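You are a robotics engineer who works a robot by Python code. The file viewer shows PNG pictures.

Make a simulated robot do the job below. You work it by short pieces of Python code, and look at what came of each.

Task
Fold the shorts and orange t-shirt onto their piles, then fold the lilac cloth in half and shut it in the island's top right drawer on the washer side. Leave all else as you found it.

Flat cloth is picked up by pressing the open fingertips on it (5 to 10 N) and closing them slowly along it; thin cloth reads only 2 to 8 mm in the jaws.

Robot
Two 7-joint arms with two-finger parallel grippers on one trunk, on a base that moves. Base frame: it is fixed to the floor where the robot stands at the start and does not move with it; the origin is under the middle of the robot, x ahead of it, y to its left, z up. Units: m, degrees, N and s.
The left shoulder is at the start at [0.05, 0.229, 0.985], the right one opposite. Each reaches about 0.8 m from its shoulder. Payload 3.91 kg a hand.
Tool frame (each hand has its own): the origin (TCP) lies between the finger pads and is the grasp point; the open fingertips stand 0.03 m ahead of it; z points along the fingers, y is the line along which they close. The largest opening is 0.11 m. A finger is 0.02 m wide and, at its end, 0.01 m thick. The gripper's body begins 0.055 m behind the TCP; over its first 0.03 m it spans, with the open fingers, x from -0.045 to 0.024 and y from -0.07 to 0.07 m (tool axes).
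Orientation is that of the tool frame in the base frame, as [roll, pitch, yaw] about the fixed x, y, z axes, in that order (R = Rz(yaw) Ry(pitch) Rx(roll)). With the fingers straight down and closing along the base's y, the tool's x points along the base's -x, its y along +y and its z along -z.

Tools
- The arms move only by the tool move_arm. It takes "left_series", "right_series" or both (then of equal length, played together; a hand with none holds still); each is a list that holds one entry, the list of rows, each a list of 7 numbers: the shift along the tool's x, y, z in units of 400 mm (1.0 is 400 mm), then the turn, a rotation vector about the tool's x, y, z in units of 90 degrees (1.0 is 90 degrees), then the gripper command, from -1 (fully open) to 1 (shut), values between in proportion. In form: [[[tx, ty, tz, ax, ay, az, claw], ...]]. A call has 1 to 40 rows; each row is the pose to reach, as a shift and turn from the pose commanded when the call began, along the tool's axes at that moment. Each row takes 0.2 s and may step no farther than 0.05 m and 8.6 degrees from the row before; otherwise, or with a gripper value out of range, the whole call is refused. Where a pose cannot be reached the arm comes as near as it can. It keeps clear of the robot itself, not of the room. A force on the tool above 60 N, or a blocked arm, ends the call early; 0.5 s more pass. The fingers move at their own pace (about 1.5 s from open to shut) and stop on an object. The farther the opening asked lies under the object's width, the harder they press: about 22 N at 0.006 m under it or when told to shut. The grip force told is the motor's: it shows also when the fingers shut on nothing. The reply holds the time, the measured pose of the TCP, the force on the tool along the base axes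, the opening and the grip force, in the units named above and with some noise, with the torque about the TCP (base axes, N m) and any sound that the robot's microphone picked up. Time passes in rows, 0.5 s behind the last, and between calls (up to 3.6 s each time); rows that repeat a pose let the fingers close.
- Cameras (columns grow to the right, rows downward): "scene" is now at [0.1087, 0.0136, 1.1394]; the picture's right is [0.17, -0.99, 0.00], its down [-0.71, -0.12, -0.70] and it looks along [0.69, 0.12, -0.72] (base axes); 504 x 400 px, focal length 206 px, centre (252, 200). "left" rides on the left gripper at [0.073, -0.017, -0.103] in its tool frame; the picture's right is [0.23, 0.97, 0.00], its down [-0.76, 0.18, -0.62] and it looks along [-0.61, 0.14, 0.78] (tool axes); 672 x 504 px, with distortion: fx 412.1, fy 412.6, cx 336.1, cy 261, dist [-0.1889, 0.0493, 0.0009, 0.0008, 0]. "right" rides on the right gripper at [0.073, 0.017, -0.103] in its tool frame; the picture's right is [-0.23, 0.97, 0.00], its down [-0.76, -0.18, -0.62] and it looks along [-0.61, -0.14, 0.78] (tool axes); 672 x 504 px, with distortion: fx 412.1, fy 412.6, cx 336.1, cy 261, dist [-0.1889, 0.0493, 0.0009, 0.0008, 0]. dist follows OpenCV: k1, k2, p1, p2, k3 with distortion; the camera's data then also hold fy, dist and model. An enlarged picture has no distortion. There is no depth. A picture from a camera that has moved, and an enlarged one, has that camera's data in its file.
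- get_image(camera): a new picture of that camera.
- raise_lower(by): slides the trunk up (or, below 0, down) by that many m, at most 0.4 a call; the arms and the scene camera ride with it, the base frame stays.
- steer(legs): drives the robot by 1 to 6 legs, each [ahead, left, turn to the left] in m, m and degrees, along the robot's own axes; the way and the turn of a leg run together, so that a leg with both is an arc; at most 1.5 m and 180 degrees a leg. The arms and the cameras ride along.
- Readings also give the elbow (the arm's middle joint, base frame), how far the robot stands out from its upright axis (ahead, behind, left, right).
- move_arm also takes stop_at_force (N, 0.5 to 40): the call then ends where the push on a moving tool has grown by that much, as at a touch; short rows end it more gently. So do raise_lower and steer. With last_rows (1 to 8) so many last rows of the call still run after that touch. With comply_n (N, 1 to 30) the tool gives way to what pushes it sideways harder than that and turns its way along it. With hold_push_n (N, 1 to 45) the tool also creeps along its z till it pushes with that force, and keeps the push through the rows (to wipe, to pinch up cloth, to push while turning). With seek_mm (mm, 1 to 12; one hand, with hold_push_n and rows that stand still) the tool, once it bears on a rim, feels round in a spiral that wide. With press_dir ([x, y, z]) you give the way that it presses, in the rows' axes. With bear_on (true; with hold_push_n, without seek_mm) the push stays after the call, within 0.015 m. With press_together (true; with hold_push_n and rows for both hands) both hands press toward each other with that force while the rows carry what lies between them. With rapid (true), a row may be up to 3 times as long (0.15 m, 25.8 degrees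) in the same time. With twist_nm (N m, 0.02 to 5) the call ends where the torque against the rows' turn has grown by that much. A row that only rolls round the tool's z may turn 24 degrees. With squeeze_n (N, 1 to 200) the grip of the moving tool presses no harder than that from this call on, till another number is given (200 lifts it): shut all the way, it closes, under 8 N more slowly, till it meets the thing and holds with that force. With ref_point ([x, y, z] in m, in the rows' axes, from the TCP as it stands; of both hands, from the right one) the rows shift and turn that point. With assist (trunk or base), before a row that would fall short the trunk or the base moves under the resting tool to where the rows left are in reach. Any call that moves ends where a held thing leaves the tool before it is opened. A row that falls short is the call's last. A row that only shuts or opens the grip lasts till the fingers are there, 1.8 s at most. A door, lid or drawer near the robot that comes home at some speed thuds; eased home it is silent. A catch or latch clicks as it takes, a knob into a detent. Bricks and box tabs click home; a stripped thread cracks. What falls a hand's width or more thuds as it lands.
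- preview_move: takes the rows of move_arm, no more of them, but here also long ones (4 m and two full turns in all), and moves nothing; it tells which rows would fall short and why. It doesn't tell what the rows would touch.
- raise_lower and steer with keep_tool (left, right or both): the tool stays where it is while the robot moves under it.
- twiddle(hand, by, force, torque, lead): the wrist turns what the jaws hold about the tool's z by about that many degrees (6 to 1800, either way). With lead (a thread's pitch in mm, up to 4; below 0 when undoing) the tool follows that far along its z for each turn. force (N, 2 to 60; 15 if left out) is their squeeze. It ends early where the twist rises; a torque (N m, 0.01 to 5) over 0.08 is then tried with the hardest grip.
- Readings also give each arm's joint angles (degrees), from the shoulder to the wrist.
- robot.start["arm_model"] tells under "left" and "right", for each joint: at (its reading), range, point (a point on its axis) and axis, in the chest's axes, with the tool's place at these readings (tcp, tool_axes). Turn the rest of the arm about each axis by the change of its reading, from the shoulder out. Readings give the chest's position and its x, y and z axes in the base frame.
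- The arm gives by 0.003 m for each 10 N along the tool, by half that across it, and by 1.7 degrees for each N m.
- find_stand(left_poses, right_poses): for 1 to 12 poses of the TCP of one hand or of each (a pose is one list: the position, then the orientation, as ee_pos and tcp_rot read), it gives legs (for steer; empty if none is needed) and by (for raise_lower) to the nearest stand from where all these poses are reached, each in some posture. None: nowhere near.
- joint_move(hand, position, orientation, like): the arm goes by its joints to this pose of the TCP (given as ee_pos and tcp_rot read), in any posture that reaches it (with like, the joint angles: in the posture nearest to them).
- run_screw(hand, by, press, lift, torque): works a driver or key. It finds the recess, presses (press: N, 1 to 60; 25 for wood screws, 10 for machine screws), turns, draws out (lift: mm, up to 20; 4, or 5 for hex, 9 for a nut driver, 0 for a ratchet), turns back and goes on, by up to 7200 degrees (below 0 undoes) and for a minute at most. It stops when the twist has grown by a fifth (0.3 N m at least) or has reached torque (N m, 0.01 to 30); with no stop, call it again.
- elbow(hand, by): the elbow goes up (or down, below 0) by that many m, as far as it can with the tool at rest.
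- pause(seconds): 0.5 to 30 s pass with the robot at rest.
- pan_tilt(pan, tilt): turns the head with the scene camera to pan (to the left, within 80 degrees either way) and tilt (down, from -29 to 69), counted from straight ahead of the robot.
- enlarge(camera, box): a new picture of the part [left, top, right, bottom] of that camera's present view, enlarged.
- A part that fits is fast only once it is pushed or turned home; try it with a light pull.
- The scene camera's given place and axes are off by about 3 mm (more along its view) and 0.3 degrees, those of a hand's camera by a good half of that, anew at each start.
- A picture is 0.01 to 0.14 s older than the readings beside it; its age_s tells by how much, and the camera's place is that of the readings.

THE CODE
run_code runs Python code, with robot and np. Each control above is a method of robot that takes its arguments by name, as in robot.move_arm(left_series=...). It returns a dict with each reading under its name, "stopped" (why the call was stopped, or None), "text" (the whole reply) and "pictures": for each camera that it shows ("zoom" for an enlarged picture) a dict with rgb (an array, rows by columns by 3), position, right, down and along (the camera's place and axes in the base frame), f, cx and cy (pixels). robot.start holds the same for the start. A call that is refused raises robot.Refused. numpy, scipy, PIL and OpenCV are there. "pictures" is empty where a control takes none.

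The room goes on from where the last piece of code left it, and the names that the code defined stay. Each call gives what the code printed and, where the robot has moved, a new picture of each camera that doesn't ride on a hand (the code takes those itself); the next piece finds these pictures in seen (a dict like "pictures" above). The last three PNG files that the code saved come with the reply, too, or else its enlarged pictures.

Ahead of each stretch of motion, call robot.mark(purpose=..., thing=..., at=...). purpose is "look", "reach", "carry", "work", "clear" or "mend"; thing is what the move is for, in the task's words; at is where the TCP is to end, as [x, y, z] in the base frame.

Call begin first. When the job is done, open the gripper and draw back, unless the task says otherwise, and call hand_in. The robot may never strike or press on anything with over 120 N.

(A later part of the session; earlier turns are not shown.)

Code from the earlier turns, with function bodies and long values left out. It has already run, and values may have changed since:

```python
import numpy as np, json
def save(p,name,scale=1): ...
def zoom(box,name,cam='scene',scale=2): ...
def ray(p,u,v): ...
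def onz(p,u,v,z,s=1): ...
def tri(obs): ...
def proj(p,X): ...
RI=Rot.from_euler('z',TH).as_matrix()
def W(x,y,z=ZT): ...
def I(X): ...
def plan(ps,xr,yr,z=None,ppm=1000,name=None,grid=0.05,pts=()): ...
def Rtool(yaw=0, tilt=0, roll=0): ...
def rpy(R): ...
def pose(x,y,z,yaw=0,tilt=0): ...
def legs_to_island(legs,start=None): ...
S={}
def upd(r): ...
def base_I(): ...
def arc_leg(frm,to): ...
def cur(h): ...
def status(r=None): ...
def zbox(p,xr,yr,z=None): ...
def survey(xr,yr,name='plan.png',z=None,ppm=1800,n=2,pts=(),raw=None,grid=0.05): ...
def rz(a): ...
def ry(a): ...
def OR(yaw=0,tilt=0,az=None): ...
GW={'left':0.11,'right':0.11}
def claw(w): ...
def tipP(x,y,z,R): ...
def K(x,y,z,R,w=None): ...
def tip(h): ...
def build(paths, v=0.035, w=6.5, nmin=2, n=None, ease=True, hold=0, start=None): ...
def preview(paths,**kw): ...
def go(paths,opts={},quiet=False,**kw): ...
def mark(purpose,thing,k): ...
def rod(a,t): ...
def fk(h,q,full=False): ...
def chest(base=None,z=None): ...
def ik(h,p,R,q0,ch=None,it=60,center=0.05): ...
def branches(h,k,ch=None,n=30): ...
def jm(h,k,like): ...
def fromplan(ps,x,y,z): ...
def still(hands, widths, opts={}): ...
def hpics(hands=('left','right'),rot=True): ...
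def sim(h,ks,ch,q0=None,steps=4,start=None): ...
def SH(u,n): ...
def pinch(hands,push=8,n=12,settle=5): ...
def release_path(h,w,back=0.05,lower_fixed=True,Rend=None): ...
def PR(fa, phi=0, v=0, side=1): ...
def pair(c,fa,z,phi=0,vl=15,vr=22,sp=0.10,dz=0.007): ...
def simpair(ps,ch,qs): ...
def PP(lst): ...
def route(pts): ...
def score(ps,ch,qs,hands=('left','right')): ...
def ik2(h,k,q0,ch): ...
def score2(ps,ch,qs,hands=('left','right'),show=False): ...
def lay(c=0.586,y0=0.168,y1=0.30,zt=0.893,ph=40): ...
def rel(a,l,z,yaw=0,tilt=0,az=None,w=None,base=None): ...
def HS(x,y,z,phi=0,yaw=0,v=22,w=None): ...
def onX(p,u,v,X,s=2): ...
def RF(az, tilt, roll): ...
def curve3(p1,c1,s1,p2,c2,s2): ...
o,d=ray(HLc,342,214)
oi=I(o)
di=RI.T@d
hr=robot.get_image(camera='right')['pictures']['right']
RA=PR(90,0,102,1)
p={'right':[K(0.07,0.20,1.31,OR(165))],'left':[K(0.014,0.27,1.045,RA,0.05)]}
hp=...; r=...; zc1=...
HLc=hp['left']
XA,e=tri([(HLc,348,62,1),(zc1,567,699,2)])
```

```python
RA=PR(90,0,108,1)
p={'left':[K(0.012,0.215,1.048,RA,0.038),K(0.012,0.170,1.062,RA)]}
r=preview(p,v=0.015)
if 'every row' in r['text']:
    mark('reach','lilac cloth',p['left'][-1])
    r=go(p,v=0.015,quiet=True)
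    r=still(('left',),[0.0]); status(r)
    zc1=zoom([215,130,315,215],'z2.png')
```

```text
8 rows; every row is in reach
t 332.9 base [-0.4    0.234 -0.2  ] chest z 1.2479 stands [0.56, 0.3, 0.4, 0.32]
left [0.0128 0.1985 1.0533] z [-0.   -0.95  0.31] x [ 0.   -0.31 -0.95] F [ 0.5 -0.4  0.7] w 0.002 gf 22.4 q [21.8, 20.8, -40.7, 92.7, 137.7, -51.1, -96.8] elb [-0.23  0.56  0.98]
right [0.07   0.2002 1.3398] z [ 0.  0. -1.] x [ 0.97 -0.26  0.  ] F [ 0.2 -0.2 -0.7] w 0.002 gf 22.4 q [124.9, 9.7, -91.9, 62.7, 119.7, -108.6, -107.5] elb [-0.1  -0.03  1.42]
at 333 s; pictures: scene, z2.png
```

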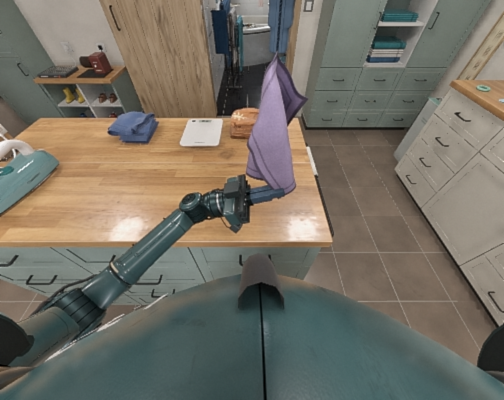

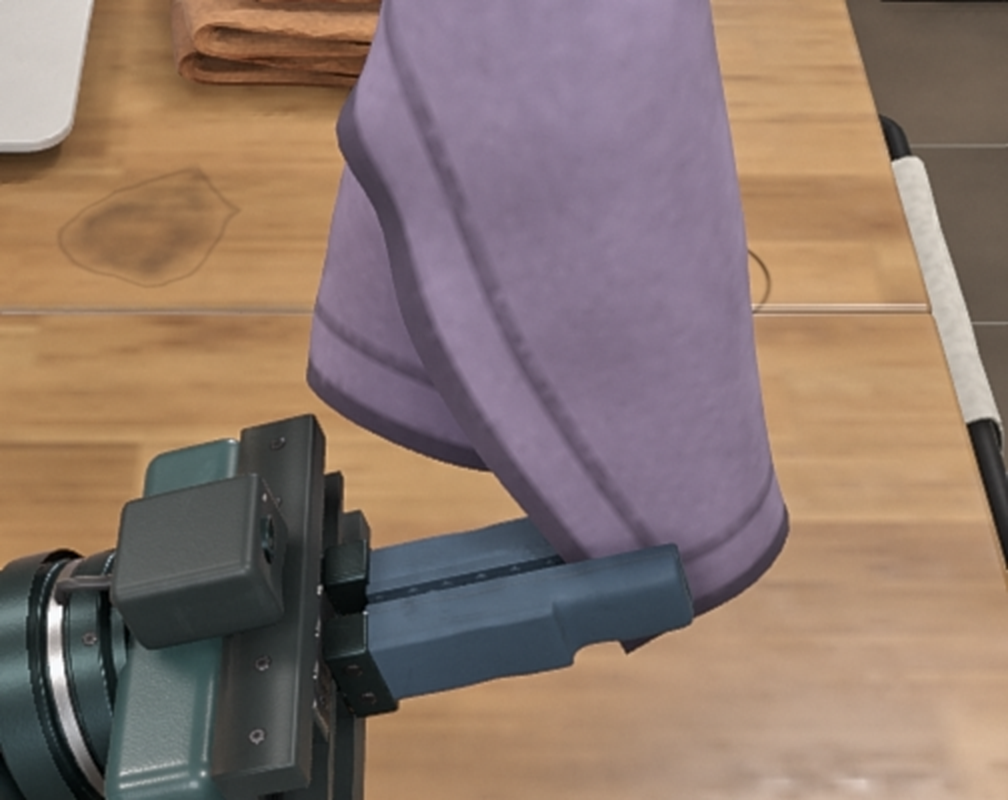

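```python
p={'left':[K(0.05,0.29,1.12,PR(90,0,60,1)),K(0.10,0.33,1.21,PR(90,0,8,1))],'right':[K(0.08,0.14,1.25,OR(135)),K(0.10,0.14,1.13,PR(-90,0,30,-1))]}
r=preview(p,v=0.025)
if 'every row' in r['text']:
    mark('carry','lilac cloth',p['left'][-1])
    r=go(p,v=0.025,quiet=True)
    zc1=zoom([175,80,345,235],'z1.png')
    GW['right']=0.0
    r=still(('right',),[0.04])
    mark('reach','lilac cloth',K(0.10,0.06,1.16,PR(-90,0,50,-1)))
    r=go({'right':[K(0.10,0.11,1.17,PR(-90,0,38,-1)),K(0.10,0.07,1.17,PR(-90,0,55,-1))]},v=0.025,hold=3)
    hp=hpics(('right',))
    zc1=zoom([175,80,345,235],'z2.png')
```

```text
18 rows; every row is in reach
t 342.8 base [-0.4    0.234 -0.2  ] chest z 1.248 stands [0.56, 0.3, 0.42, 0.54]
left [0.0997 0.3355 1.2388] z [-0.   -0.15 -0.99] x [-0.    0.99 -0.15] F [ 0.5  0.2 -0.1] w 0.002 gf 21.6 q [102.2, 26.3, -75.1, 79.7, 102.7, -104.7, -32.1] elb [-0.07  0.58  1.31]
right [0.0999 0.0459 1.1876] z [ 0.    0.82 -0.58] x [ 0.   -0.58 -0.82] F [ 0.6  0.2 -0.5] w 0.0398 gf 0.1 q [96.9, 57.3, -91.0, 88.0, 142.6, -68.5, -67.0] elb [-0.17 -0.24  1.27]
at 343 s; pictures: scene, z1.png, right.png, z2.png
```

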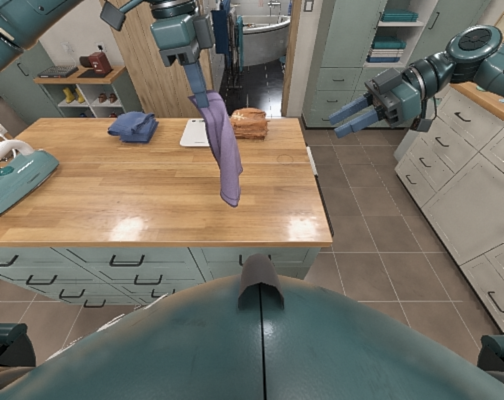

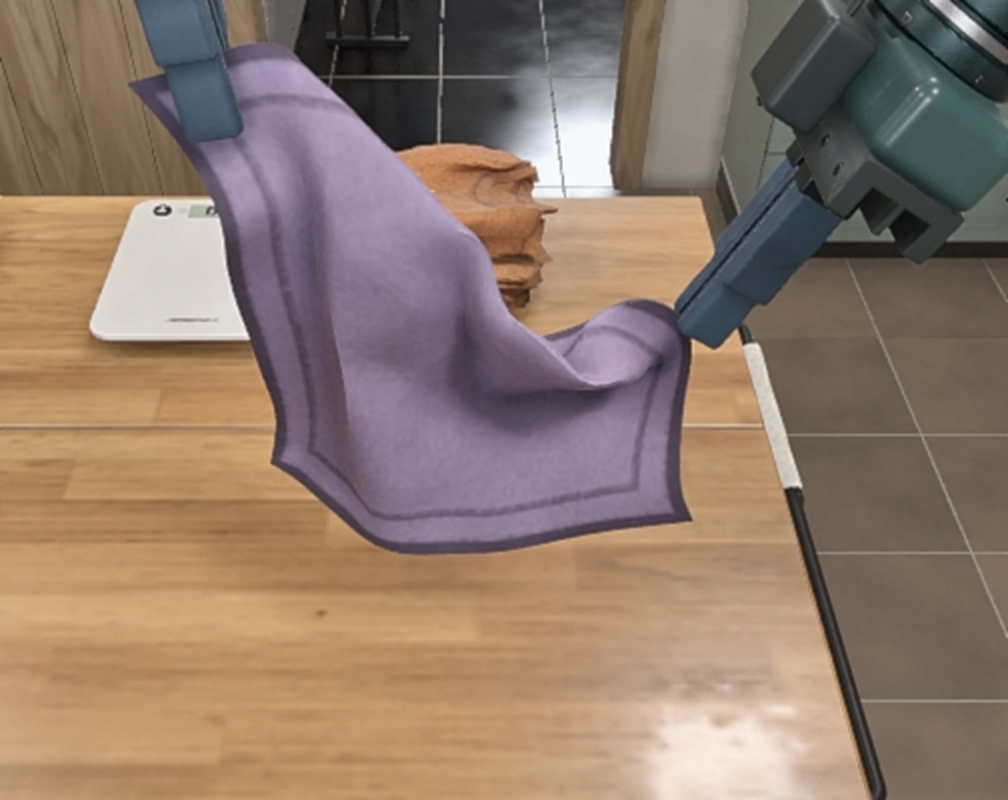

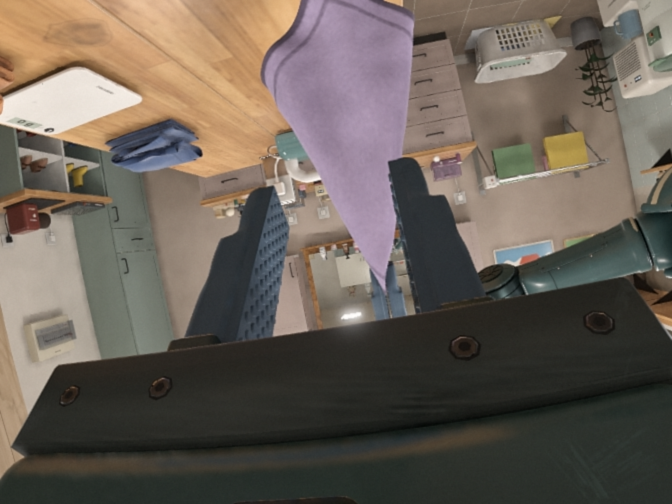

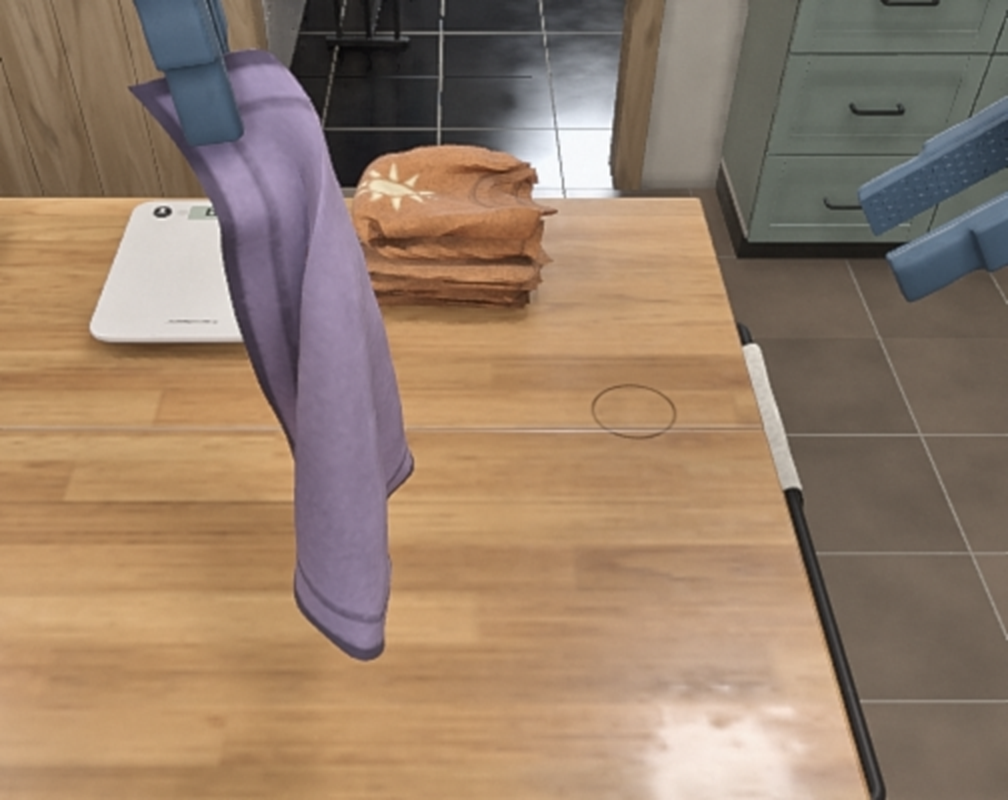

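```python
p={'left':[K(0.09,0.31,1.23,OR(-10,4,-90)),K(0.08,0.29,1.25,OR(70,0))],'right':[K(0.07,0.08,1.12,PR(-90,0,62,-1)),K(0.05,0.10,1.08,PR(-90,0,70,-1))]}
r=preview(p,w=7)
if 'every row' in r['text']:
    mark('carry','lilac cloth',p['left'][-1])
    r=go(p,w=7,hold=3)
    hp=hpics(('right',))
    zc1=zoom([165,70,325,225],'z2.png')
```

```text
27 rows; every row is in reach
t 352.0 base [-0.4    0.234 -0.2  ] chest z 1.2481 stands [0.54, 0.3, 0.36, 0.56]
left [0.0802 0.2889 1.2796] z [ 0.  0. -1.] x [-0.34 -0.94 -0.  ] F [0.2 0.  0.2] w 0.002 gf 21.5 q [119.6, 16.0, -93.7, 73.2, 116.1, -102.4, 129.5] elb [-0.08  0.53  1.4 ]
right [0.0499 0.0722 1.0899] z [ 0.    0.94 -0.34] x [ 0.   -0.34 -0.94] F [ 0.8  0.4 -0.8] w 0.0398 gf 0.0 q [68.1, 63.4, -78.7, 99.3, 149.1, -54.5, -83.7] elb [-0.2  -0.26  1.19]
at 353 s; pictures: scene, right.png, z2.png
```

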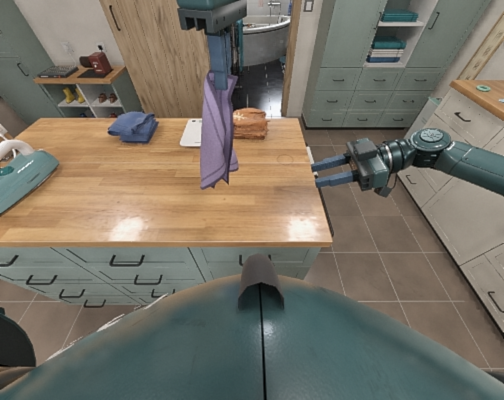

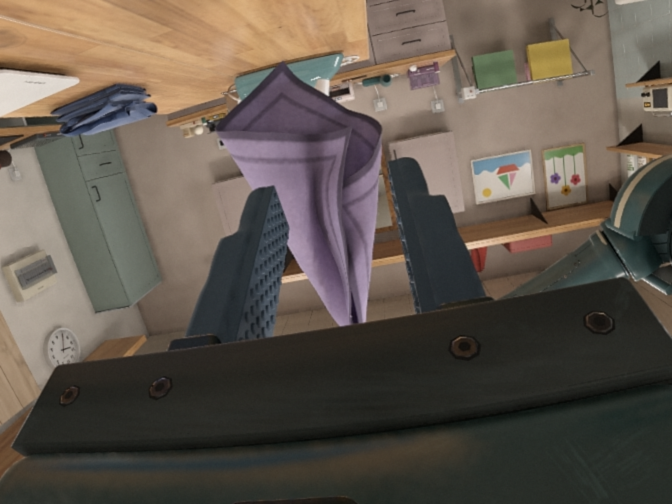

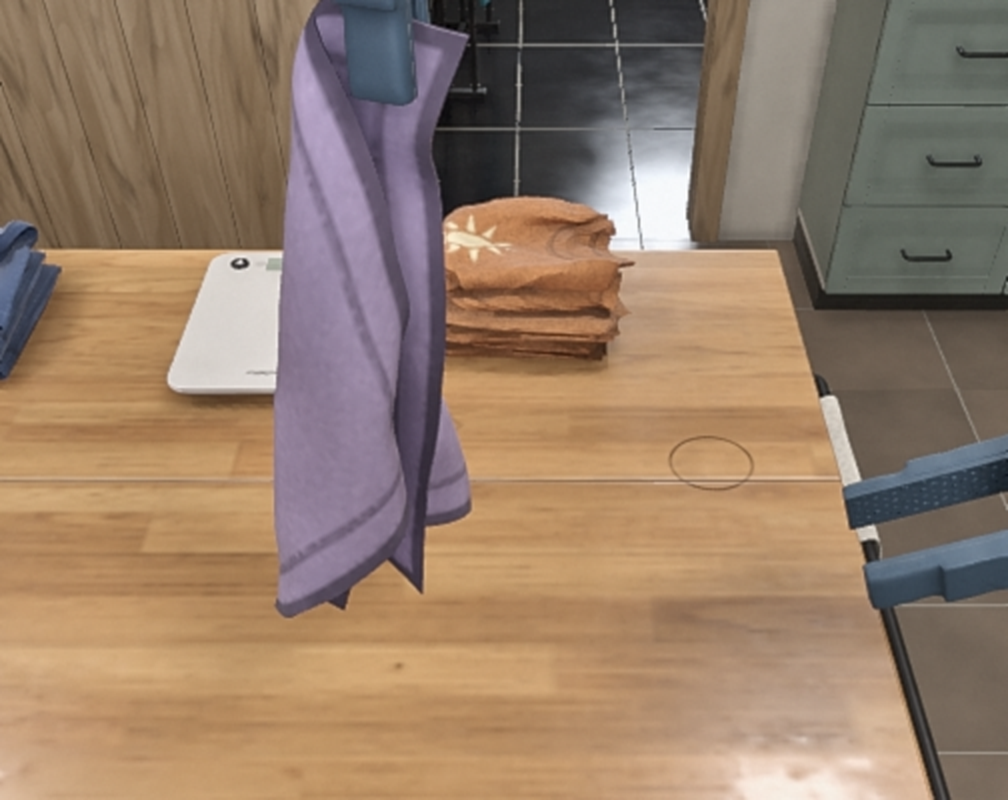

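```python
status()
sc=robot.get_image(camera='scene')['pictures']['scene']
print(proj(sc,[W(0.08,0.29,1.25),W(0.08,0.29,0.96)]))
save(sc,'scene2.png',2)
hp=hpics()
```

```text
t 352.0 base [-0.4    0.234 -0.2  ] chest z 1.2481 stands [0.54, 0.3, 0.36, 0.56]
left [0.0802 0.2889 1.2796] z [ 0.  0. -1.] x [-0.34 -0.94 -0.  ] F [0.2 0.  0.2] w 0.002 gf 21.5 q [119.6, 16.0, -93.7, 73.2, 116.1, -102.4, 129.5] elb [-0.08  0.53  1.4 ]
right [0.0499 0.0722 1.0899] z [ 0.    0.94 -0.34] x [ 0.   -0.34 -0.94] F [ 0.8  0.4 -0.8] w 0.0398 gf 0.0 q [68.1, 63.4, -78.7, 99.3, 149.1, -54.5, -83.7] elb [-0.2  -0.26  1.19]
[[219.6185  87.403 ]
 [232.1589 197.7721]]
at 356 s; pictures: scene2.png, left.png, right.png
```

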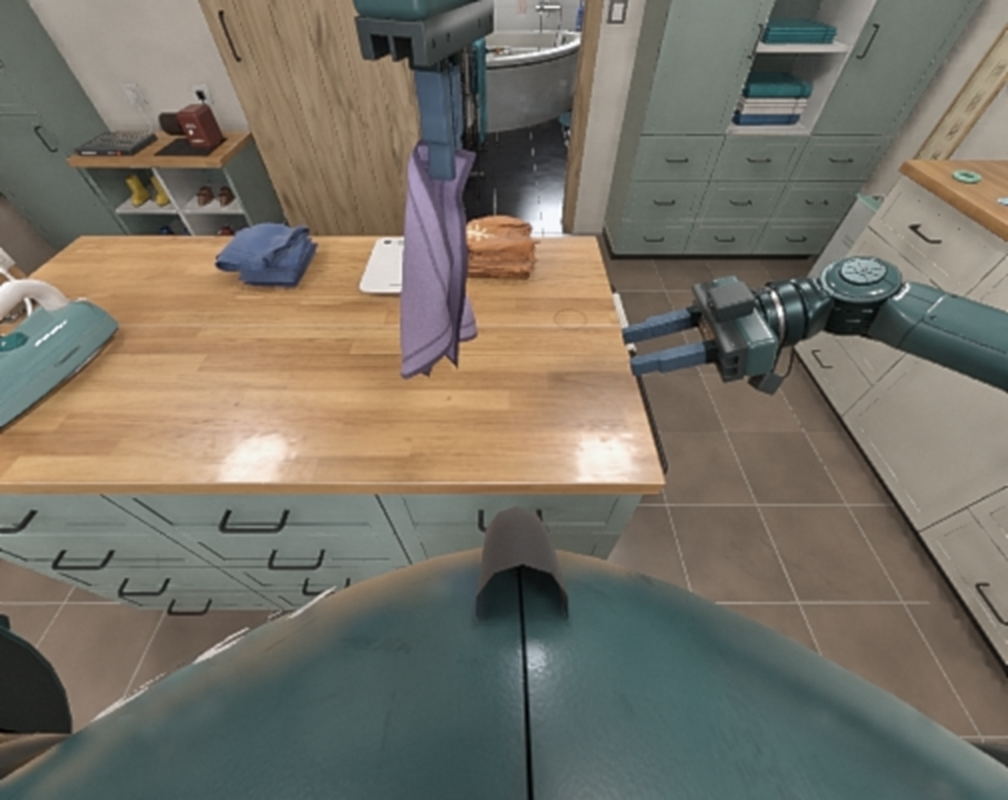

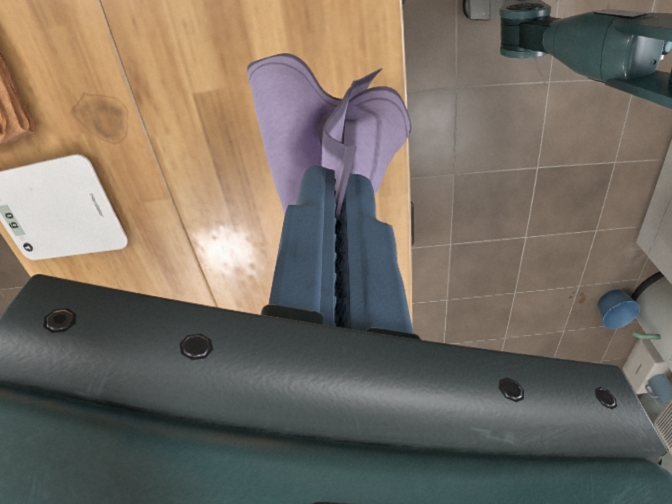

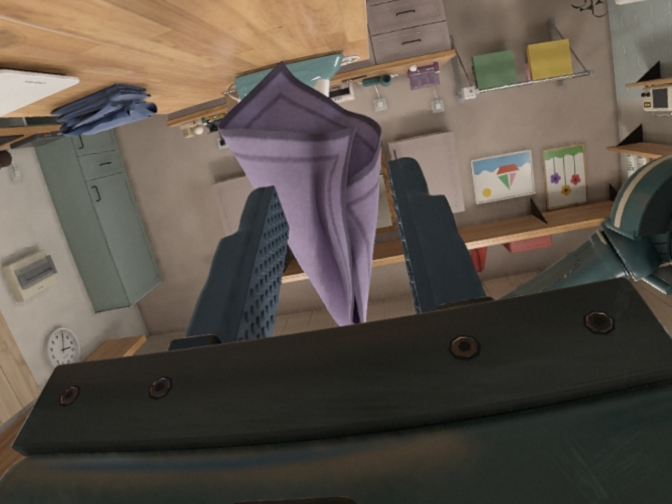

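```python
zr=zoom([200,50,420,330],'zr.png',cam='right',scale=2)
zl=zoom([235,40,425,220],'zl.png',cam='left',scale=2)
zs=zoom([175,60,275,200],'zs.png',scale=2)
for p in (zr,zl,zs): print(p['rgb'].shape,I(p['position']).round(3),p['f'])
```

```text
(506, 672, 3) [ 0.033 -0.049  1.057] 698.0
(506, 672, 3) [0.072 0.215 1.383] 1061.2
(400, 504, 3) [-0.293  0.235  1.396] 588.6
at 356 s; pictures: zr.png, zl.png, zs.png
```

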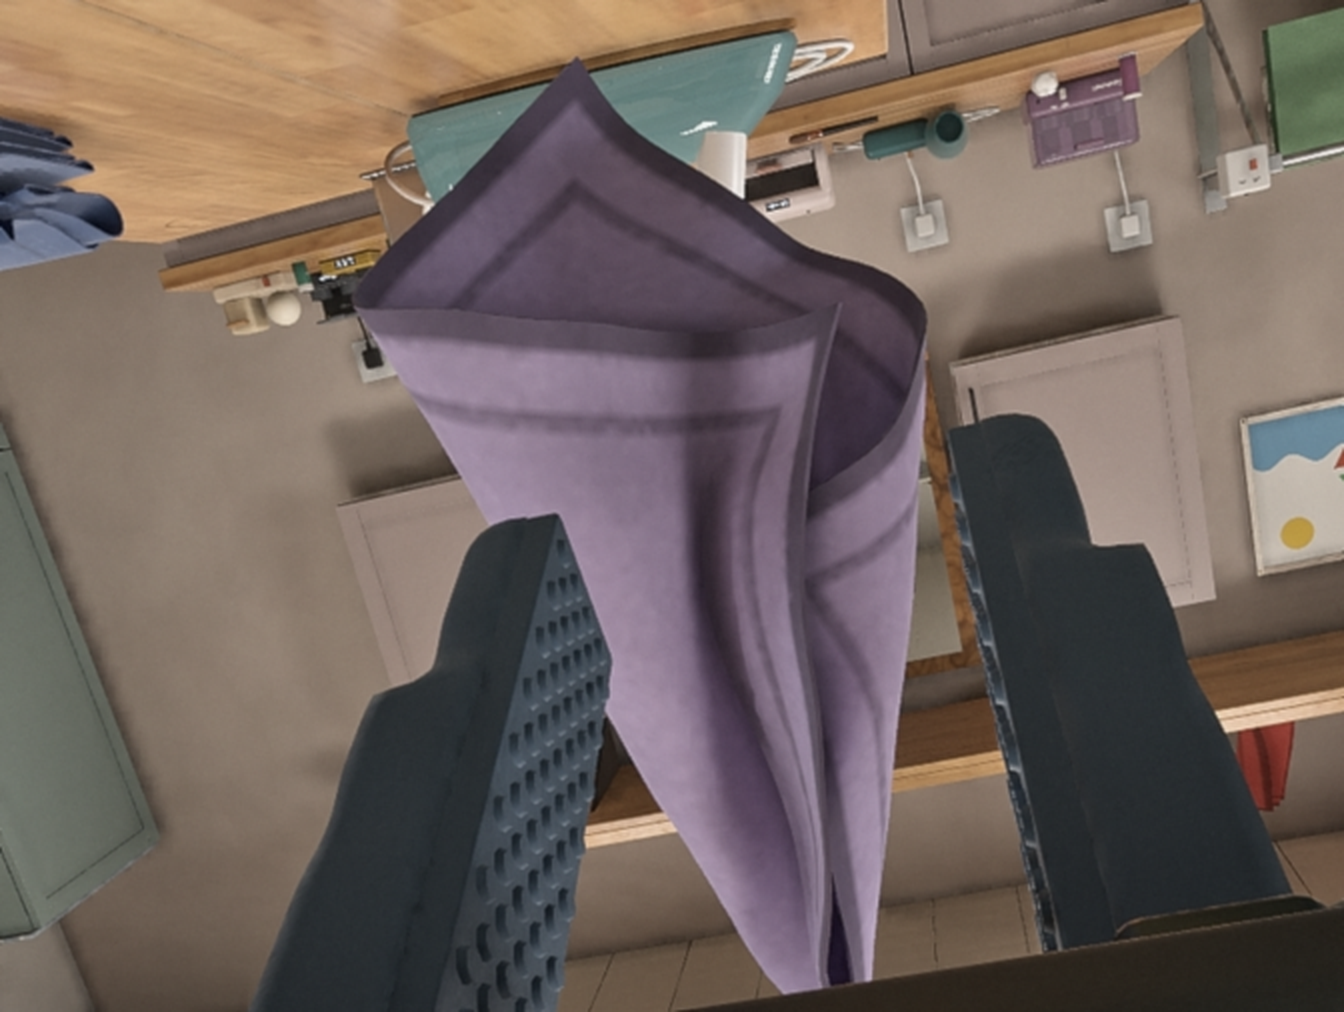

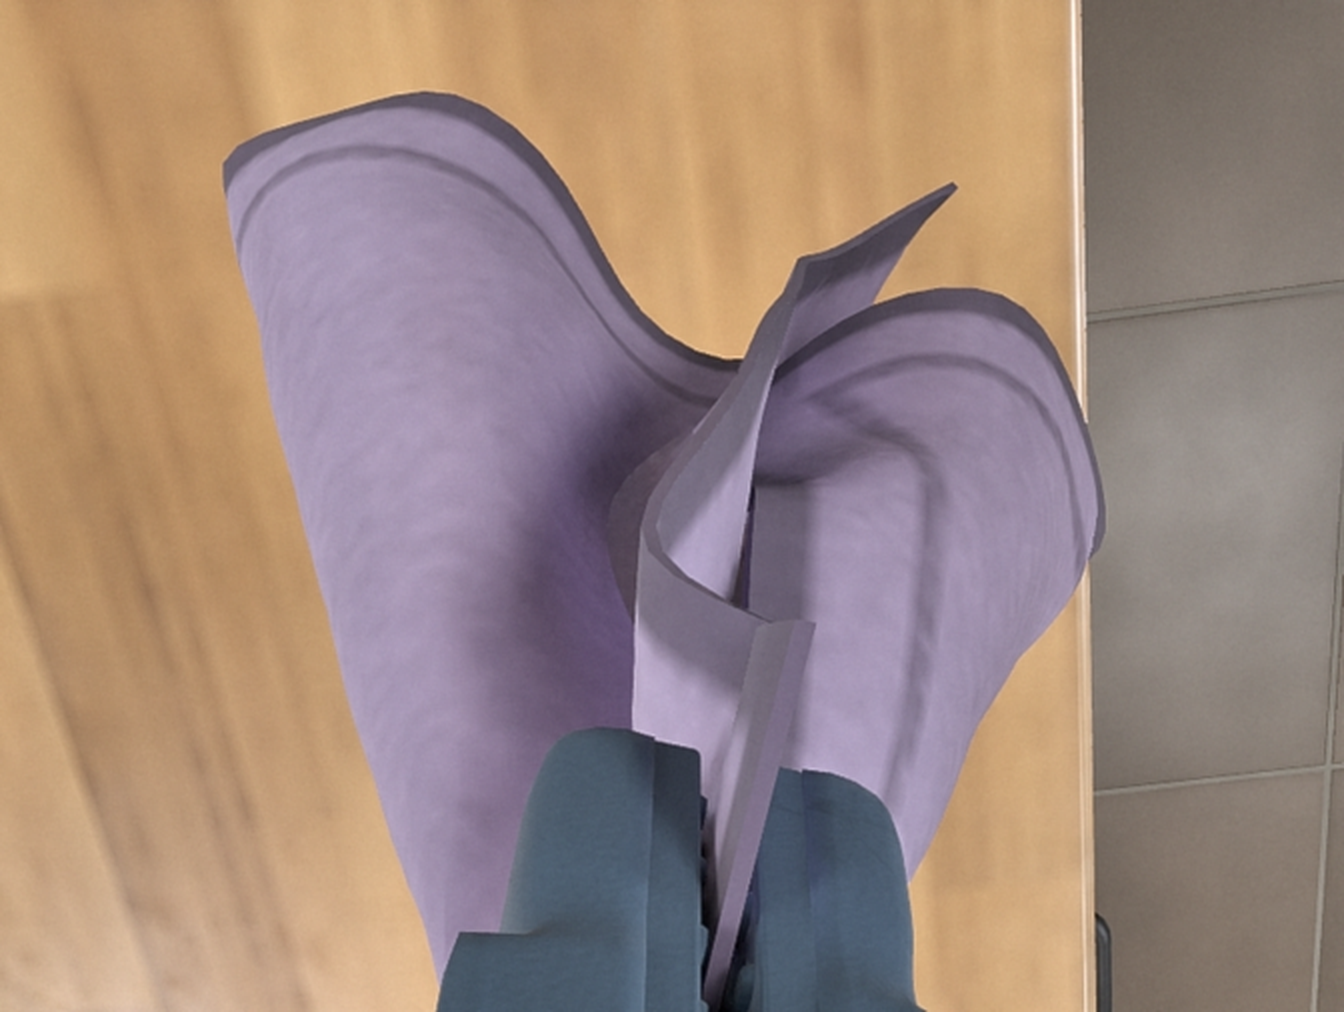

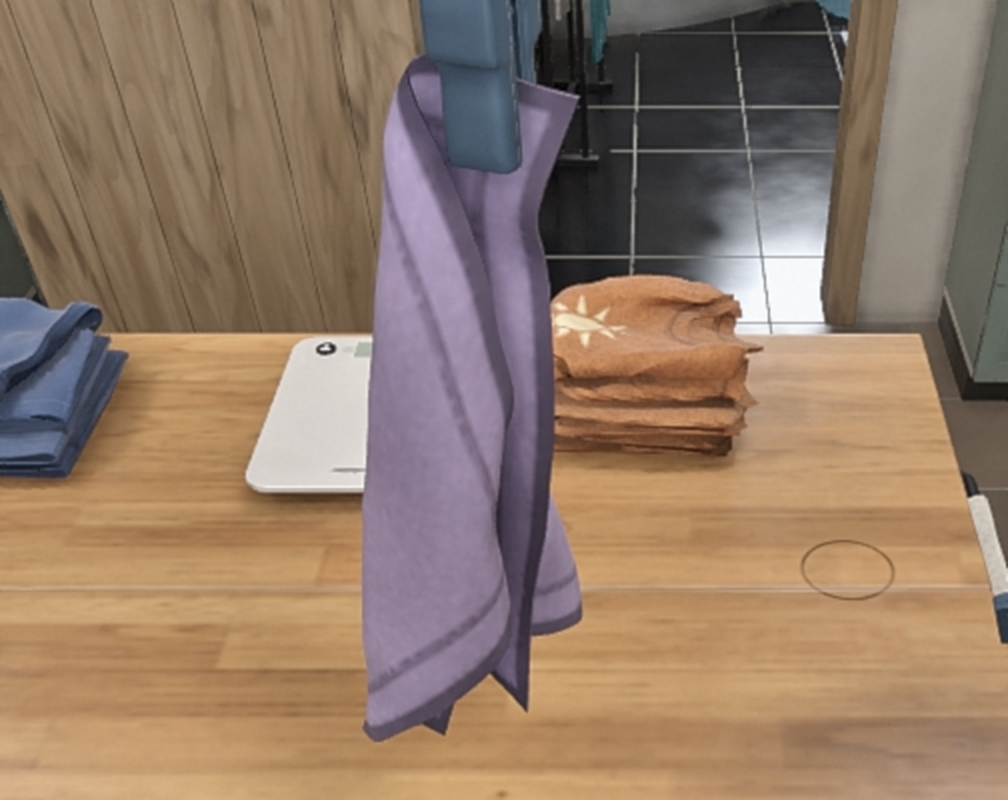

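```python
def T(*o):
    X,e=tri(list(o)); print(I(X).round(4),np.round(e,4)); return X
print('C'); Cc=T((zr,838,303,2),(zs,527,712,2),(zl,955,185,2))
print('C rs'); T((zr,838,303,2),(zs,527,712,2))
print('C ls'); T((zl,955,185,2),(zs,527,712,2))
print('A'); Ac=T((zs,579,97,2),(zl,815,625,2))
print('D'); Dc=T((zr,577,59,2),(zs,445,735,2))
print('far flute'); T((zr,357,305,2),(zl,225,165,2))
print('near flute'); T((zr,927,320,2),(zs,372,738,2))
print('AC',np.linalg.norm(Ac-Cc),'AD',np.linalg.norm(Ac-Dc))
```

```text
C
[0.0437 0.2901 1.0545] [0.0022 0.0038 0.0026]
C rs
[0.0424 0.2879 1.0548] [0.0026 0.0026]
C ls
[0.0447 0.2909 1.0496] [0.0024 0.0024]
A
[0.071  0.2598 1.2706] [0.0031 0.0031]
D
[0.0967 0.3374 0.9834] [0.0027 0.0027]
far flute
[0.1526 0.2816 1.0334] [0.0002 0.0002]
near flute
[0.0212 0.3459 1.0635] [0.0035 0.0035]
AC 0.21989612806349837 AD 0.2985826693636478
at 356 s; pictures: none, as the robot has not moved
```

```python
def stereo(p,pts,q,poly,s=2):
    poly=np.array(poly,float); t=np.linspace(0,len(poly)-1,400); P=np.stack([np.interp(t,range(len(poly)),poly[:,i]) for i in (0,1)],1)
    for u,v in pts:
        res=[tri([(p,u,v,s),(q,a,b,s)]) for a,b in P]
        i=int(np.argmin([r[1][0] for r in res])); print((u,v),P[i].round(),I(res[i][0]).round(4),round(res[i][1][0],4))
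print('AC r-s'); stereo(zr,[(838,303),(825,370),(812,450),(803,600),(818,760),(823,900)],zs,[(527,712),(530,600),(546,520),(553,400),(548,280),(540,215),(579,97)])
print('AC r-l'); stereo(zr,[(838,303),(825,370),(812,450),(803,600),(818,760),(823,900)],zl,[(955,185),(870,230),(800,260),(740,375),(650,520)])
print('CD l-r'); stereo(zl,[(910,240),(875,300),(740,360),(690,350),(620,290),(540,150),(430,95)],zr,[(838,303),(790,322),(740,333),(600,325),(480,310),(357,305)])
print('BD s-r'); stereo(zs,[(372,738),(420,718),(470,688),(500,660),(512,620)],zr,[(927,320),(922,400),(890,445),(850,470),(810,488)])
```

```text
AC r-s
(838, 303) [527. 700.] [0.0441 0.2878 1.0565] 0.0002
(825, 370) [528. 665.] [0.05   0.2866 1.0704] 0.0
(812, 450) [529. 621.] [0.0566 0.2852 1.0874] 0.0001
(803, 600) [542. 538.] [0.0654 0.2782 1.1207] 0.0001
(818, 760) [550. 444.] [0.0693 0.2727 1.1587] 0.0001
(823, 900) [550. 340.] [0.0754 0.2705 1.1945] 0.0001
AC r-l
(838, 303) [955. 185.] [0.0449 0.2918 1.0566] 0.0005
(825, 370) [928. 199.] [0.0502 0.2899 1.0705] 0.0
(812, 450) [887. 221.] [0.0568 0.2878 1.0876] 0.0
(803, 600) [826. 249.] [0.0657 0.2817 1.1213] 0.0
(818, 760) [797. 265.] [0.0694 0.2733 1.1591] 0.0
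(823, 900) [738. 378.] [0.0756 0.2723 1.1953] 0.0
CD l-r
(910, 240) [807. 315.] [0.0522 0.298  1.0577] 0.0
(875, 300) [787. 323.] [0.0577 0.3054 1.0584] 0.0
(740, 360) [708. 331.] [0.0781 0.3121 1.0562] 0.0001
(690, 350) [676. 329.] [0.0854 0.3105 1.0541] 0.0001
(620, 290) [631. 327.] [0.0948 0.3016 1.0512] 0.0
(540, 150) [575. 322.] [0.1038 0.2822 1.0478] 0.0001
(430, 95) [497. 312.] [0.1189 0.2743 1.0422] 0.0
BD s-r
(372, 738) [927. 320.] [0.0212 0.3459 1.0635] 0.0035
(420, 718) [927. 324.] [0.0244 0.3272 1.0664] 0.0
(470, 688) [923. 382.] [0.0281 0.3066 1.079 ] 0.0
(500, 660) [903. 426.] [0.0347 0.2949 1.0873] 0.0
(512, 620) [848. 471.] [0.0494 0.2908 1.0945] 0.0
at 356 s; pictures: none, as the robot has not moved
```

```python
Rg=OR(50,80); dg=RI.T@Rg[:,2]; g=np.array([0.065,0.304,1.072])
kL0=(cur('left')[0],cur('left')[1],0)
def pr2(x,z,phi,vl,vr=8,yl=0.328,yr=0.141,wl=None,wr=None,dx=0.004,dz=0.007):
    return K(x,yl,z,PR(90,phi,vl,1),wl),K(x+dx,yr,z+dz,PR(-90,phi,vr,-1),wr)
seq=[(kL0,K(*(g-0.06*dg),Rg)),(kL0,K(*g,Rg)),
     (K(0.06,0.30,1.21,OR(80,35,-90)),K(0.05,0.20,1.07,OR(70,45))),
     pr2(0.02,1.12,0,75),pr2(-0.03,1.04,0,75),pr2(0.06,0.98,0,75),pr2(0.125,0.94,0,70),pr2(0.06,0.935,25,65),pr2(0.02,0.91,45,62),pr2(-0.005,0.88,60,60),pr2(-0.04,0.88,65,8)]
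qs=[np.array(S[h+'_joint angles']) for h in('left','right')]
for base,z in [(None,None),((-0.5,0.234,0),1.2),((-0.55,0.234,0),1.15)]:
    print(base,z,score2(seq,chest(base,z),qs,show=base is None or base[0]==-0.55))
```

```text
left 0 0.0 [ 134.   12. -117.   73.  135.  -90.  121.]
left 1 0.0 [ 134.   12. -118.   73.  135.  -90.  121.]
left 2 0.0 [ 124.   41. -111.   97.  139.  -63.  126.]
left 3 0.0 [ 50.  61. -54. 110. 139. -52. -70.]
left 4 0.0 [ 35.  65. -54. 115. 139. -46. -83.]
left 5 0.0 [ 41.  49. -57.  88. 137. -57. -90.]
left 6 0.0 [ 48.  37. -61.  66. 133. -64. -93.]
left 7 0.0 [  35.   51.  -57.   96.  125.  -41. -107.]
left 8 0.0 [  17.   54.  -50.  105.  122.  -27. -130.]
left 9 0.0 [  -9.   36.  -21.  105.  106.  -37. -147.]
left 10 0.0 [-37.   2. -23. 125. -34. -28. -62.]
right 0 0.0001 [  95.   38. -125.  132.  149.   48.  -63.]
right 1 0.0001 [  96.   26. -125.  121.  151.   48.  -57.]
right 2 0.0 [ 113.   44. -122.  117.  103.  -24.   -6.]
right 3 0.0 [ 127.   31. -119.  106.  123.  -69.  -29.]
right 4 0.0 [ 121.   33. -122.  120.  110.  -59.  -16.]
right 5 0.0 [ 108.   28. -122.   98.  108.  -58.  -29.]
right 6 0.0 [  99.   21. -120.   78.  111.  -59.  -41.]
right 7 0.0 [  97.   34. -119.  116.   55.  -56.    5.]
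right 8 0.0 [  81.   35. -122.  128.   12.  -74.   25.]
right 9 0.0 [  62.   34. -122.  125.  -19.  -86.   26.]
right 10 0.0 [  48.   37. -116.  126.  -34.  -90.   19.]
None None [(0.0, (19, 4, 10)), (0.0, (12, 4, 0))]
(-0.5, 0.234, 0) 1.2 [(0.007, (0, 4, 0)), (0.0, (16, 5, 0))]
left 0 0.0606 [ 123.  -10. -123.   12.  134. -106.   92.]
left 1 0.0606 [ 123.  -10. -123.   12.  134. -106.   92.]
left 2 0.0008 [ 115.    4. -101.   16.  140. -100.  102.]
left 3 0.0 [ 72.  36. -50.  69. 132. -75. -64.]
left 4 0.0 [ 58.  44. -50.  84. 132. -66. -68.]
left 5 0.0 [ 65.  26. -52.  46. 131. -79. -85.]
left 6 0.0259 [  76.   12.  -69.   12.  139.  -84. -100.]
left 7 0.0 [  64.   36.  -66.   63.  132.  -57. -105.]
left 8 0.0 [  51.   45.  -61.   84.  127.  -39. -120.]
left 9 0.0 [  37.   46.  -54.   91.  126.  -29. -139.]
left 10 0.0176 [  57.   41.  -96.  121.  164.   72. -172.]
right 0 0.0001 [ 115.   31. -128.  106.  145.   22.  -34.]
right 1 0.0 [ 111.   20. -126.   93.  143.   21.  -29.]
right 2 0.0 [ 112.   29. -113.   76.  139.  -46.  -41.]
right 3 0.0 [ 123.   11. -121.   50.  136.  -90.  -58.]
right 4 0.0 [ 123.   21. -122.   78.  130.  -75.  -46.]
right 5 0.0 [ 108.    9. -122.   46.  130.  -78.  -61.]
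right 6 0.0216 [  92.   -4. -101.   12.  109.  -85.  -75.]
right 7 0.0 [  96.   27. -101.   83.   79.  -62.  -32.]
right 8 0.0 [  88.   36. -102.  108.   39.  -61.   -4.]
right 9 0.0 [  76.   38. -105.  115.    6.  -67.   10.]
right 10 0.0 [  73.   39. -107.  121.   -5.  -74.   14.]
(-0.55, 0.234, 0) 1.15 [(0.061, (0, 4, 0)), (0.022, (0, 4, 6))]
at 356 s; pictures: none, as the robot has not moved
```

```python
def LR(phi,v): return RI@ry(-phi)@RI.T@OR(90,v,-90)
print((RI.T@LR(0,75)).round(2)); print((RI.T@LR(60,60)).round(2)); print((RI.T@PR(-90,60,8,-1)).round(2))
def pr2(x,z,phi,vl,vr=8,yl=0.328,yr=0.141,wl=None,wr=None,dx=0.004,dz=0.007):
    return K(x,yl,z,LR(phi,vl),wl),K(x+dx,yr,z+dz,PR(-90,phi,vr,-1),wr)
seq=[(kL0,K(*(g-0.06*dg),Rg)),(kL0,K(*g,Rg)),
     (K(0.06,0.30,1.21,OR(80,35,-90)),K(0.05,0.20,1.07,OR(70,45))),
     pr2(0.02,1.12,0,75),pr2(-0.03,1.04,0,75),pr2(0.06,0.98,0,75),pr2(0.125,0.94,0,70),pr2(0.06,0.935,25,65),pr2(0.02,0.91,45,62),pr2(-0.005,0.88,60,60)]
for base,z in [(None,None),(None,1.15),((-0.47,0.234,0),1.15)]:
    print(base,z,score2(seq,chest(base,z),qs,show=True))
```

```text
[[-0.   -1.    0.  ]
 [-0.26 -0.   -0.97]
 [ 0.97 -0.   -0.26]]
[[-0.75 -0.5   0.43]
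 [-0.5  -0.   -0.87]
 [ 0.43 -0.87 -0.25]]
[[ 0.12 -0.5   0.86]
 [-0.99  0.    0.14]
 [-0.07 -0.87 -0.5 ]]
left 0 0.0 [ 134.   12. -117.   73.  135.  -90.  121.]
left 1 0.0 [ 134.   12. -118.   73.  135.  -90.  121.]
left 2 0.0 [ 124.   41. -111.   97.  139.  -63.  126.]
left 3 0.0 [ 51.  61. -55. 110. 139. -52. 110.]
left 4 0.0 [ 35.  65. -54. 115. 139. -46.  97.]
left 5 0.0 [ 41.  49. -57.  88. 137. -57.  90.]
left 6 0.0 [ 49.  38. -62.  66. 134. -64.  86.]
left 7 0.0 [ 36.  52. -59.  96. 126. -41.  72.]
left 8 0.0 [ 18.  54. -51. 105. 123. -26.  49.]
left 9 0.0 [  1.  48. -39. 105. 128. -24.  19.]
right 0 0.0001 [  95.   38. -125.  132.  149.   48.  -63.]
right 1 0.0001 [  96.   26. -125.  121.  151.   48.  -57.]
right 2 0.0 [ 113.   44. -122.  117.  103.  -24.   -6.]
right 3 0.0 [ 127.   31. -119.  106.  123.  -69.  -29.]
right 4 0.0 [ 121.   33. -122.  120.  110.  -59.  -16.]
right 5 0.0 [ 108.   28. -122.   98.  108.  -58.  -29.]
right 6 0.0 [  99.   21. -120.   78.  111.  -59.  -41.]
right 7 0.0 [  97.   34. -119.  116.   55.  -56.    5.]
right 8 0.0 [  81.   35. -122.  128.   12.  -74.   25.]
right 9 0.0 [  62.   34. -122.  125.  -19.  -86.   26.]
None None [(0.0, (25, 5, 2)), (0.0, (12, 4, 0))]
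left 0 0.0001 [ 141.    5. -121.   54.  144. -104.  112.]
left 1 0.0001 [ 141.    5. -121.   54.  144. -104.  112.]
left 2 0.0 [125.  37. -97.  85. 139. -79. 131.]
left 3 0.0 [ 62.  61. -50. 111. 139. -56. 125.]
left 4 0.0 [ 44.  68. -48. 122. 139. -48. 114.]
left 5 0.0 [ 47.  53. -53.  98. 136. -57. 105.]
left 6 0.0 [ 54.  43. -57.  78. 131. -64. 101.]
left 7 0.0 [ 43.  57. -54. 106. 120. -43.  90.]
left 8 0.0 [ 29.  64. -52. 119. 114. -25.  73.]
left 9 0.0 [ 10.  61. -43. 121. 117. -16.  45.]
right 0 0.0001 [ 128.   31. -136.  138.  160.   47.  -45.]
right 1 0.0001 [ 125.   20. -134.  127.  161.   47.  -40.]
right 2 0.0 [ 129.   43. -122.  116.  125.  -32.  -16.]
right 3 0.0 [ 138.   29. -118.   97.  135.  -79.  -35.]
right 4 0.0 [ 137.   33. -122.  115.  128.  -66.  -25.]
right 5 0.0 [ 121.   27. -122.   98.  121.  -65.  -34.]
right 6 0.0 [ 112.   22. -122.   81.  121.  -66.  -43.]
right 7 0.0 [ 115.   35. -120.  120.   74.  -57.   -1.]
right 8 0.0 [ 102.   35. -122.  138.   30.  -74.   26.]
right 9 0.0001 [  69.   39. -112.  140.   -8.  -93.   16.]
None 1.15 [(0.0, (11, 6, 0)), (0.0, (3, 5, 1))]
left 0 0.0064 [ 127.  -12. -131.   13.  145. -115.   94.]
left 1 0.0064 [ 127.  -12. -131.   13.  145. -115.   94.]
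left 2 0.0 [121.  27. -98.  64. 139. -85. 121.]
left 3 0.0 [ 69.  51. -56.  93. 139. -62. 120.]
left 4 0.0 [ 55.  59. -55. 105. 139. -54. 112.]
left 5 0.0 [ 57.  43. -58.  78. 138. -64. 101.]
left 6 0.0 [ 64.  30. -62.  52. 134. -73.  93.]
left 7 0.0 [ 52.  47. -58.  89. 124. -50.  85.]
left 8 0.0 [ 39.  55. -55. 104. 118. -32.  69.]
left 9 0.0 [ 24.  54. -48. 108. 120. -22.  46.]
right 0 0.0001 [ 123.   32. -134.  124.  154.   35.  -41.]
right 1 0.0001 [ 120.   21. -133.  112.  154.   35.  -36.]
right 2 0.0 [ 124.   37. -122.   99.  138.  -35.  -32.]
right 3 0.0 [ 134.   21. -122.   79.  137.  -82.  -45.]
right 4 0.0 [ 131.   28. -122.  100.  128.  -70.  -34.]
right 5 0.0 [ 116.   21. -122.   78.  125.  -70.  -45.]
right 6 0.0 [ 105.   12. -121.   55.  126.  -73.  -57.]
right 7 0.0 [ 113.   30. -122.  104.   82.  -51.  -14.]
right 8 0.0 [ 102.   36. -120.  125.   35.  -64.   17.]
right 9 0.0 [  87.   35. -122.  129.    3.  -80.   26.]
(-0.47, 0.234, 0) 1.15 [(0.006, (0, 6, 0)), (0.0, (10, 5, 0))]
at 356 s; pictures: none, as the robot has not moved
```

```python
k=K(*(g-0.055*dg),Rg,0.03)
P={'right':[K(0.02,0.19,1.083,OR(66,77),0.035),k]}
preview(P)
mark('reach','second corner of the lilac cloth',K(*g,Rg))
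r=go(P)
hp=hpics(('right',))
zs=zoom([175,110,295,220],'zs.png')
```

```text
8 rows; every row is in reach
t 357.7 base [-0.4    0.234 -0.2  ] chest z 1.2471 stands [0.54, 0.3, 0.36, 0.49]
left [0.0802 0.2889 1.2797] z [ 0.  0. -1.] x [-0.34 -0.94 -0.  ] F [ 0.4  0.2 -0.2] w 0.002 gf 22.5 q [119.7, 16.0, -93.6, 73.1, 116.1, -102.5, 129.4] elb [-0.09  0.53  1.4 ]
right [0.0108 0.2393 1.0875] z [ 0.64  0.75 -0.17] x [-0.11 -0.13 -0.99] F [0.  0.3 0. ] w 0.0315 gf 0.1 q [87.2, 41.1, -116.6, 131.7, 153.0, 44.2, -72.3] elb [-0.11 -0.19  1.23]
at 358 s; pictures: scene, right.png, zs.png
```

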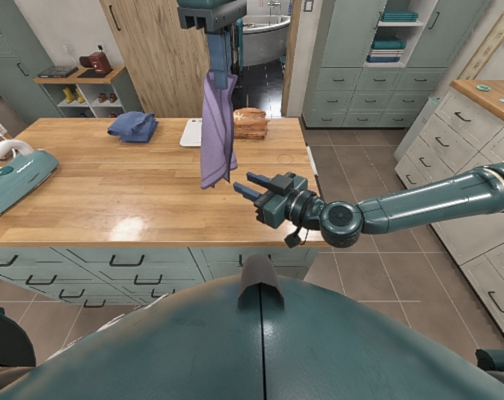

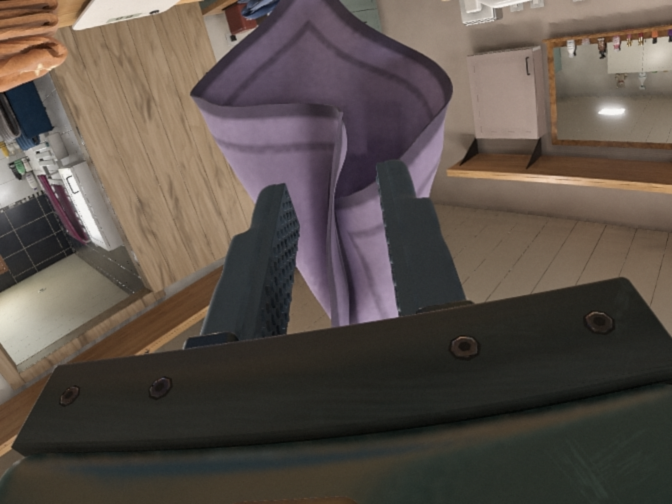

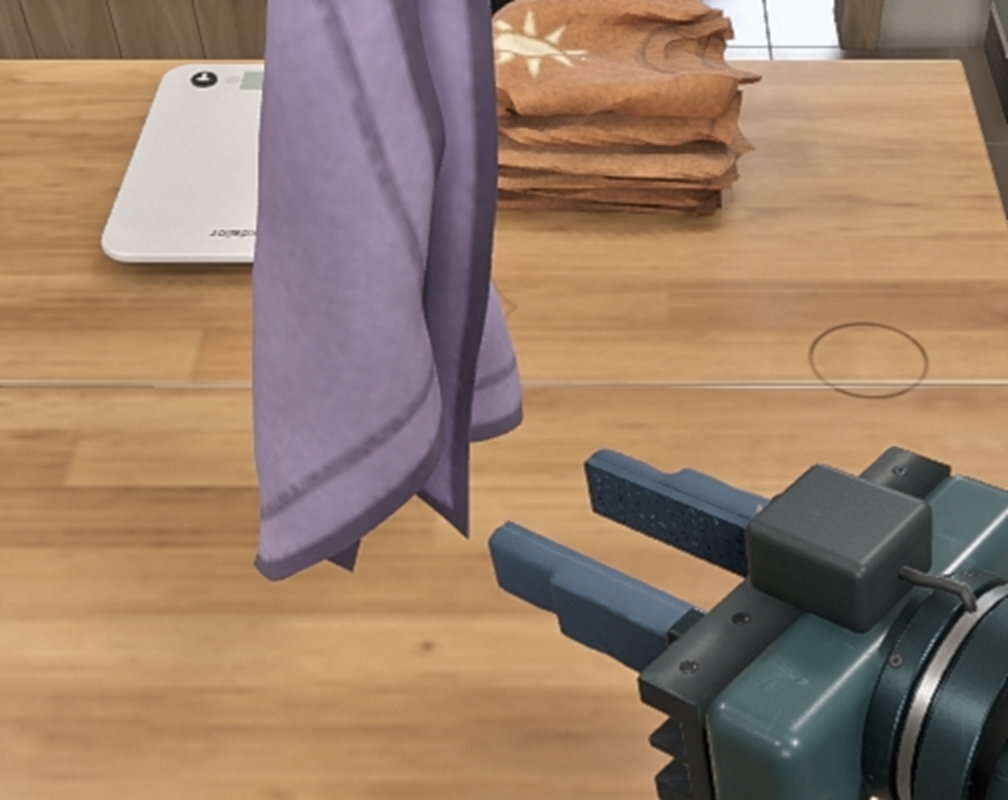

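```python
zr2=zoom([270,80,430,260],'zr2.png',cam='right',scale=2)
X=T((zr,838,303,2),(hp['right'],342,112,1))
T((zs,467,538,2),(hp['right'],342,112,1))
p,R=cur('right'); print('C in tool',(R.T@(X-p)).round(4))
print(proj(hp['right'],[W(*g),W(0.051,0.288,1.072),W(0.049,0.291,1.0945),W(0.058,0.305,1.058)]))
# fingertip places as the scene camera sees them
print(proj(zs,[p+R@np.array([s*0.01,t*0.016,0.03]) for s in(-1,1) for t in(-1,1)])*2)
```

```text
[0.0442 0.2896 1.057 ] [0.0004 0.0004]
[0.039  0.2848 1.0562] [0.0005 0.0005]
C in tool [0.0198 0.0069 0.0643]
[[336.6466 137.3583]
 [335.5702 147.4142]
 [354.3352 192.9979]
 [342.1431 106.8895]]
[[565.9246 442.2684]
 [492.2043 499.2795]
 [576.1827 495.1407]
 [505.0797 552.2727]]
at 358 s; pictures: zr2.png
```

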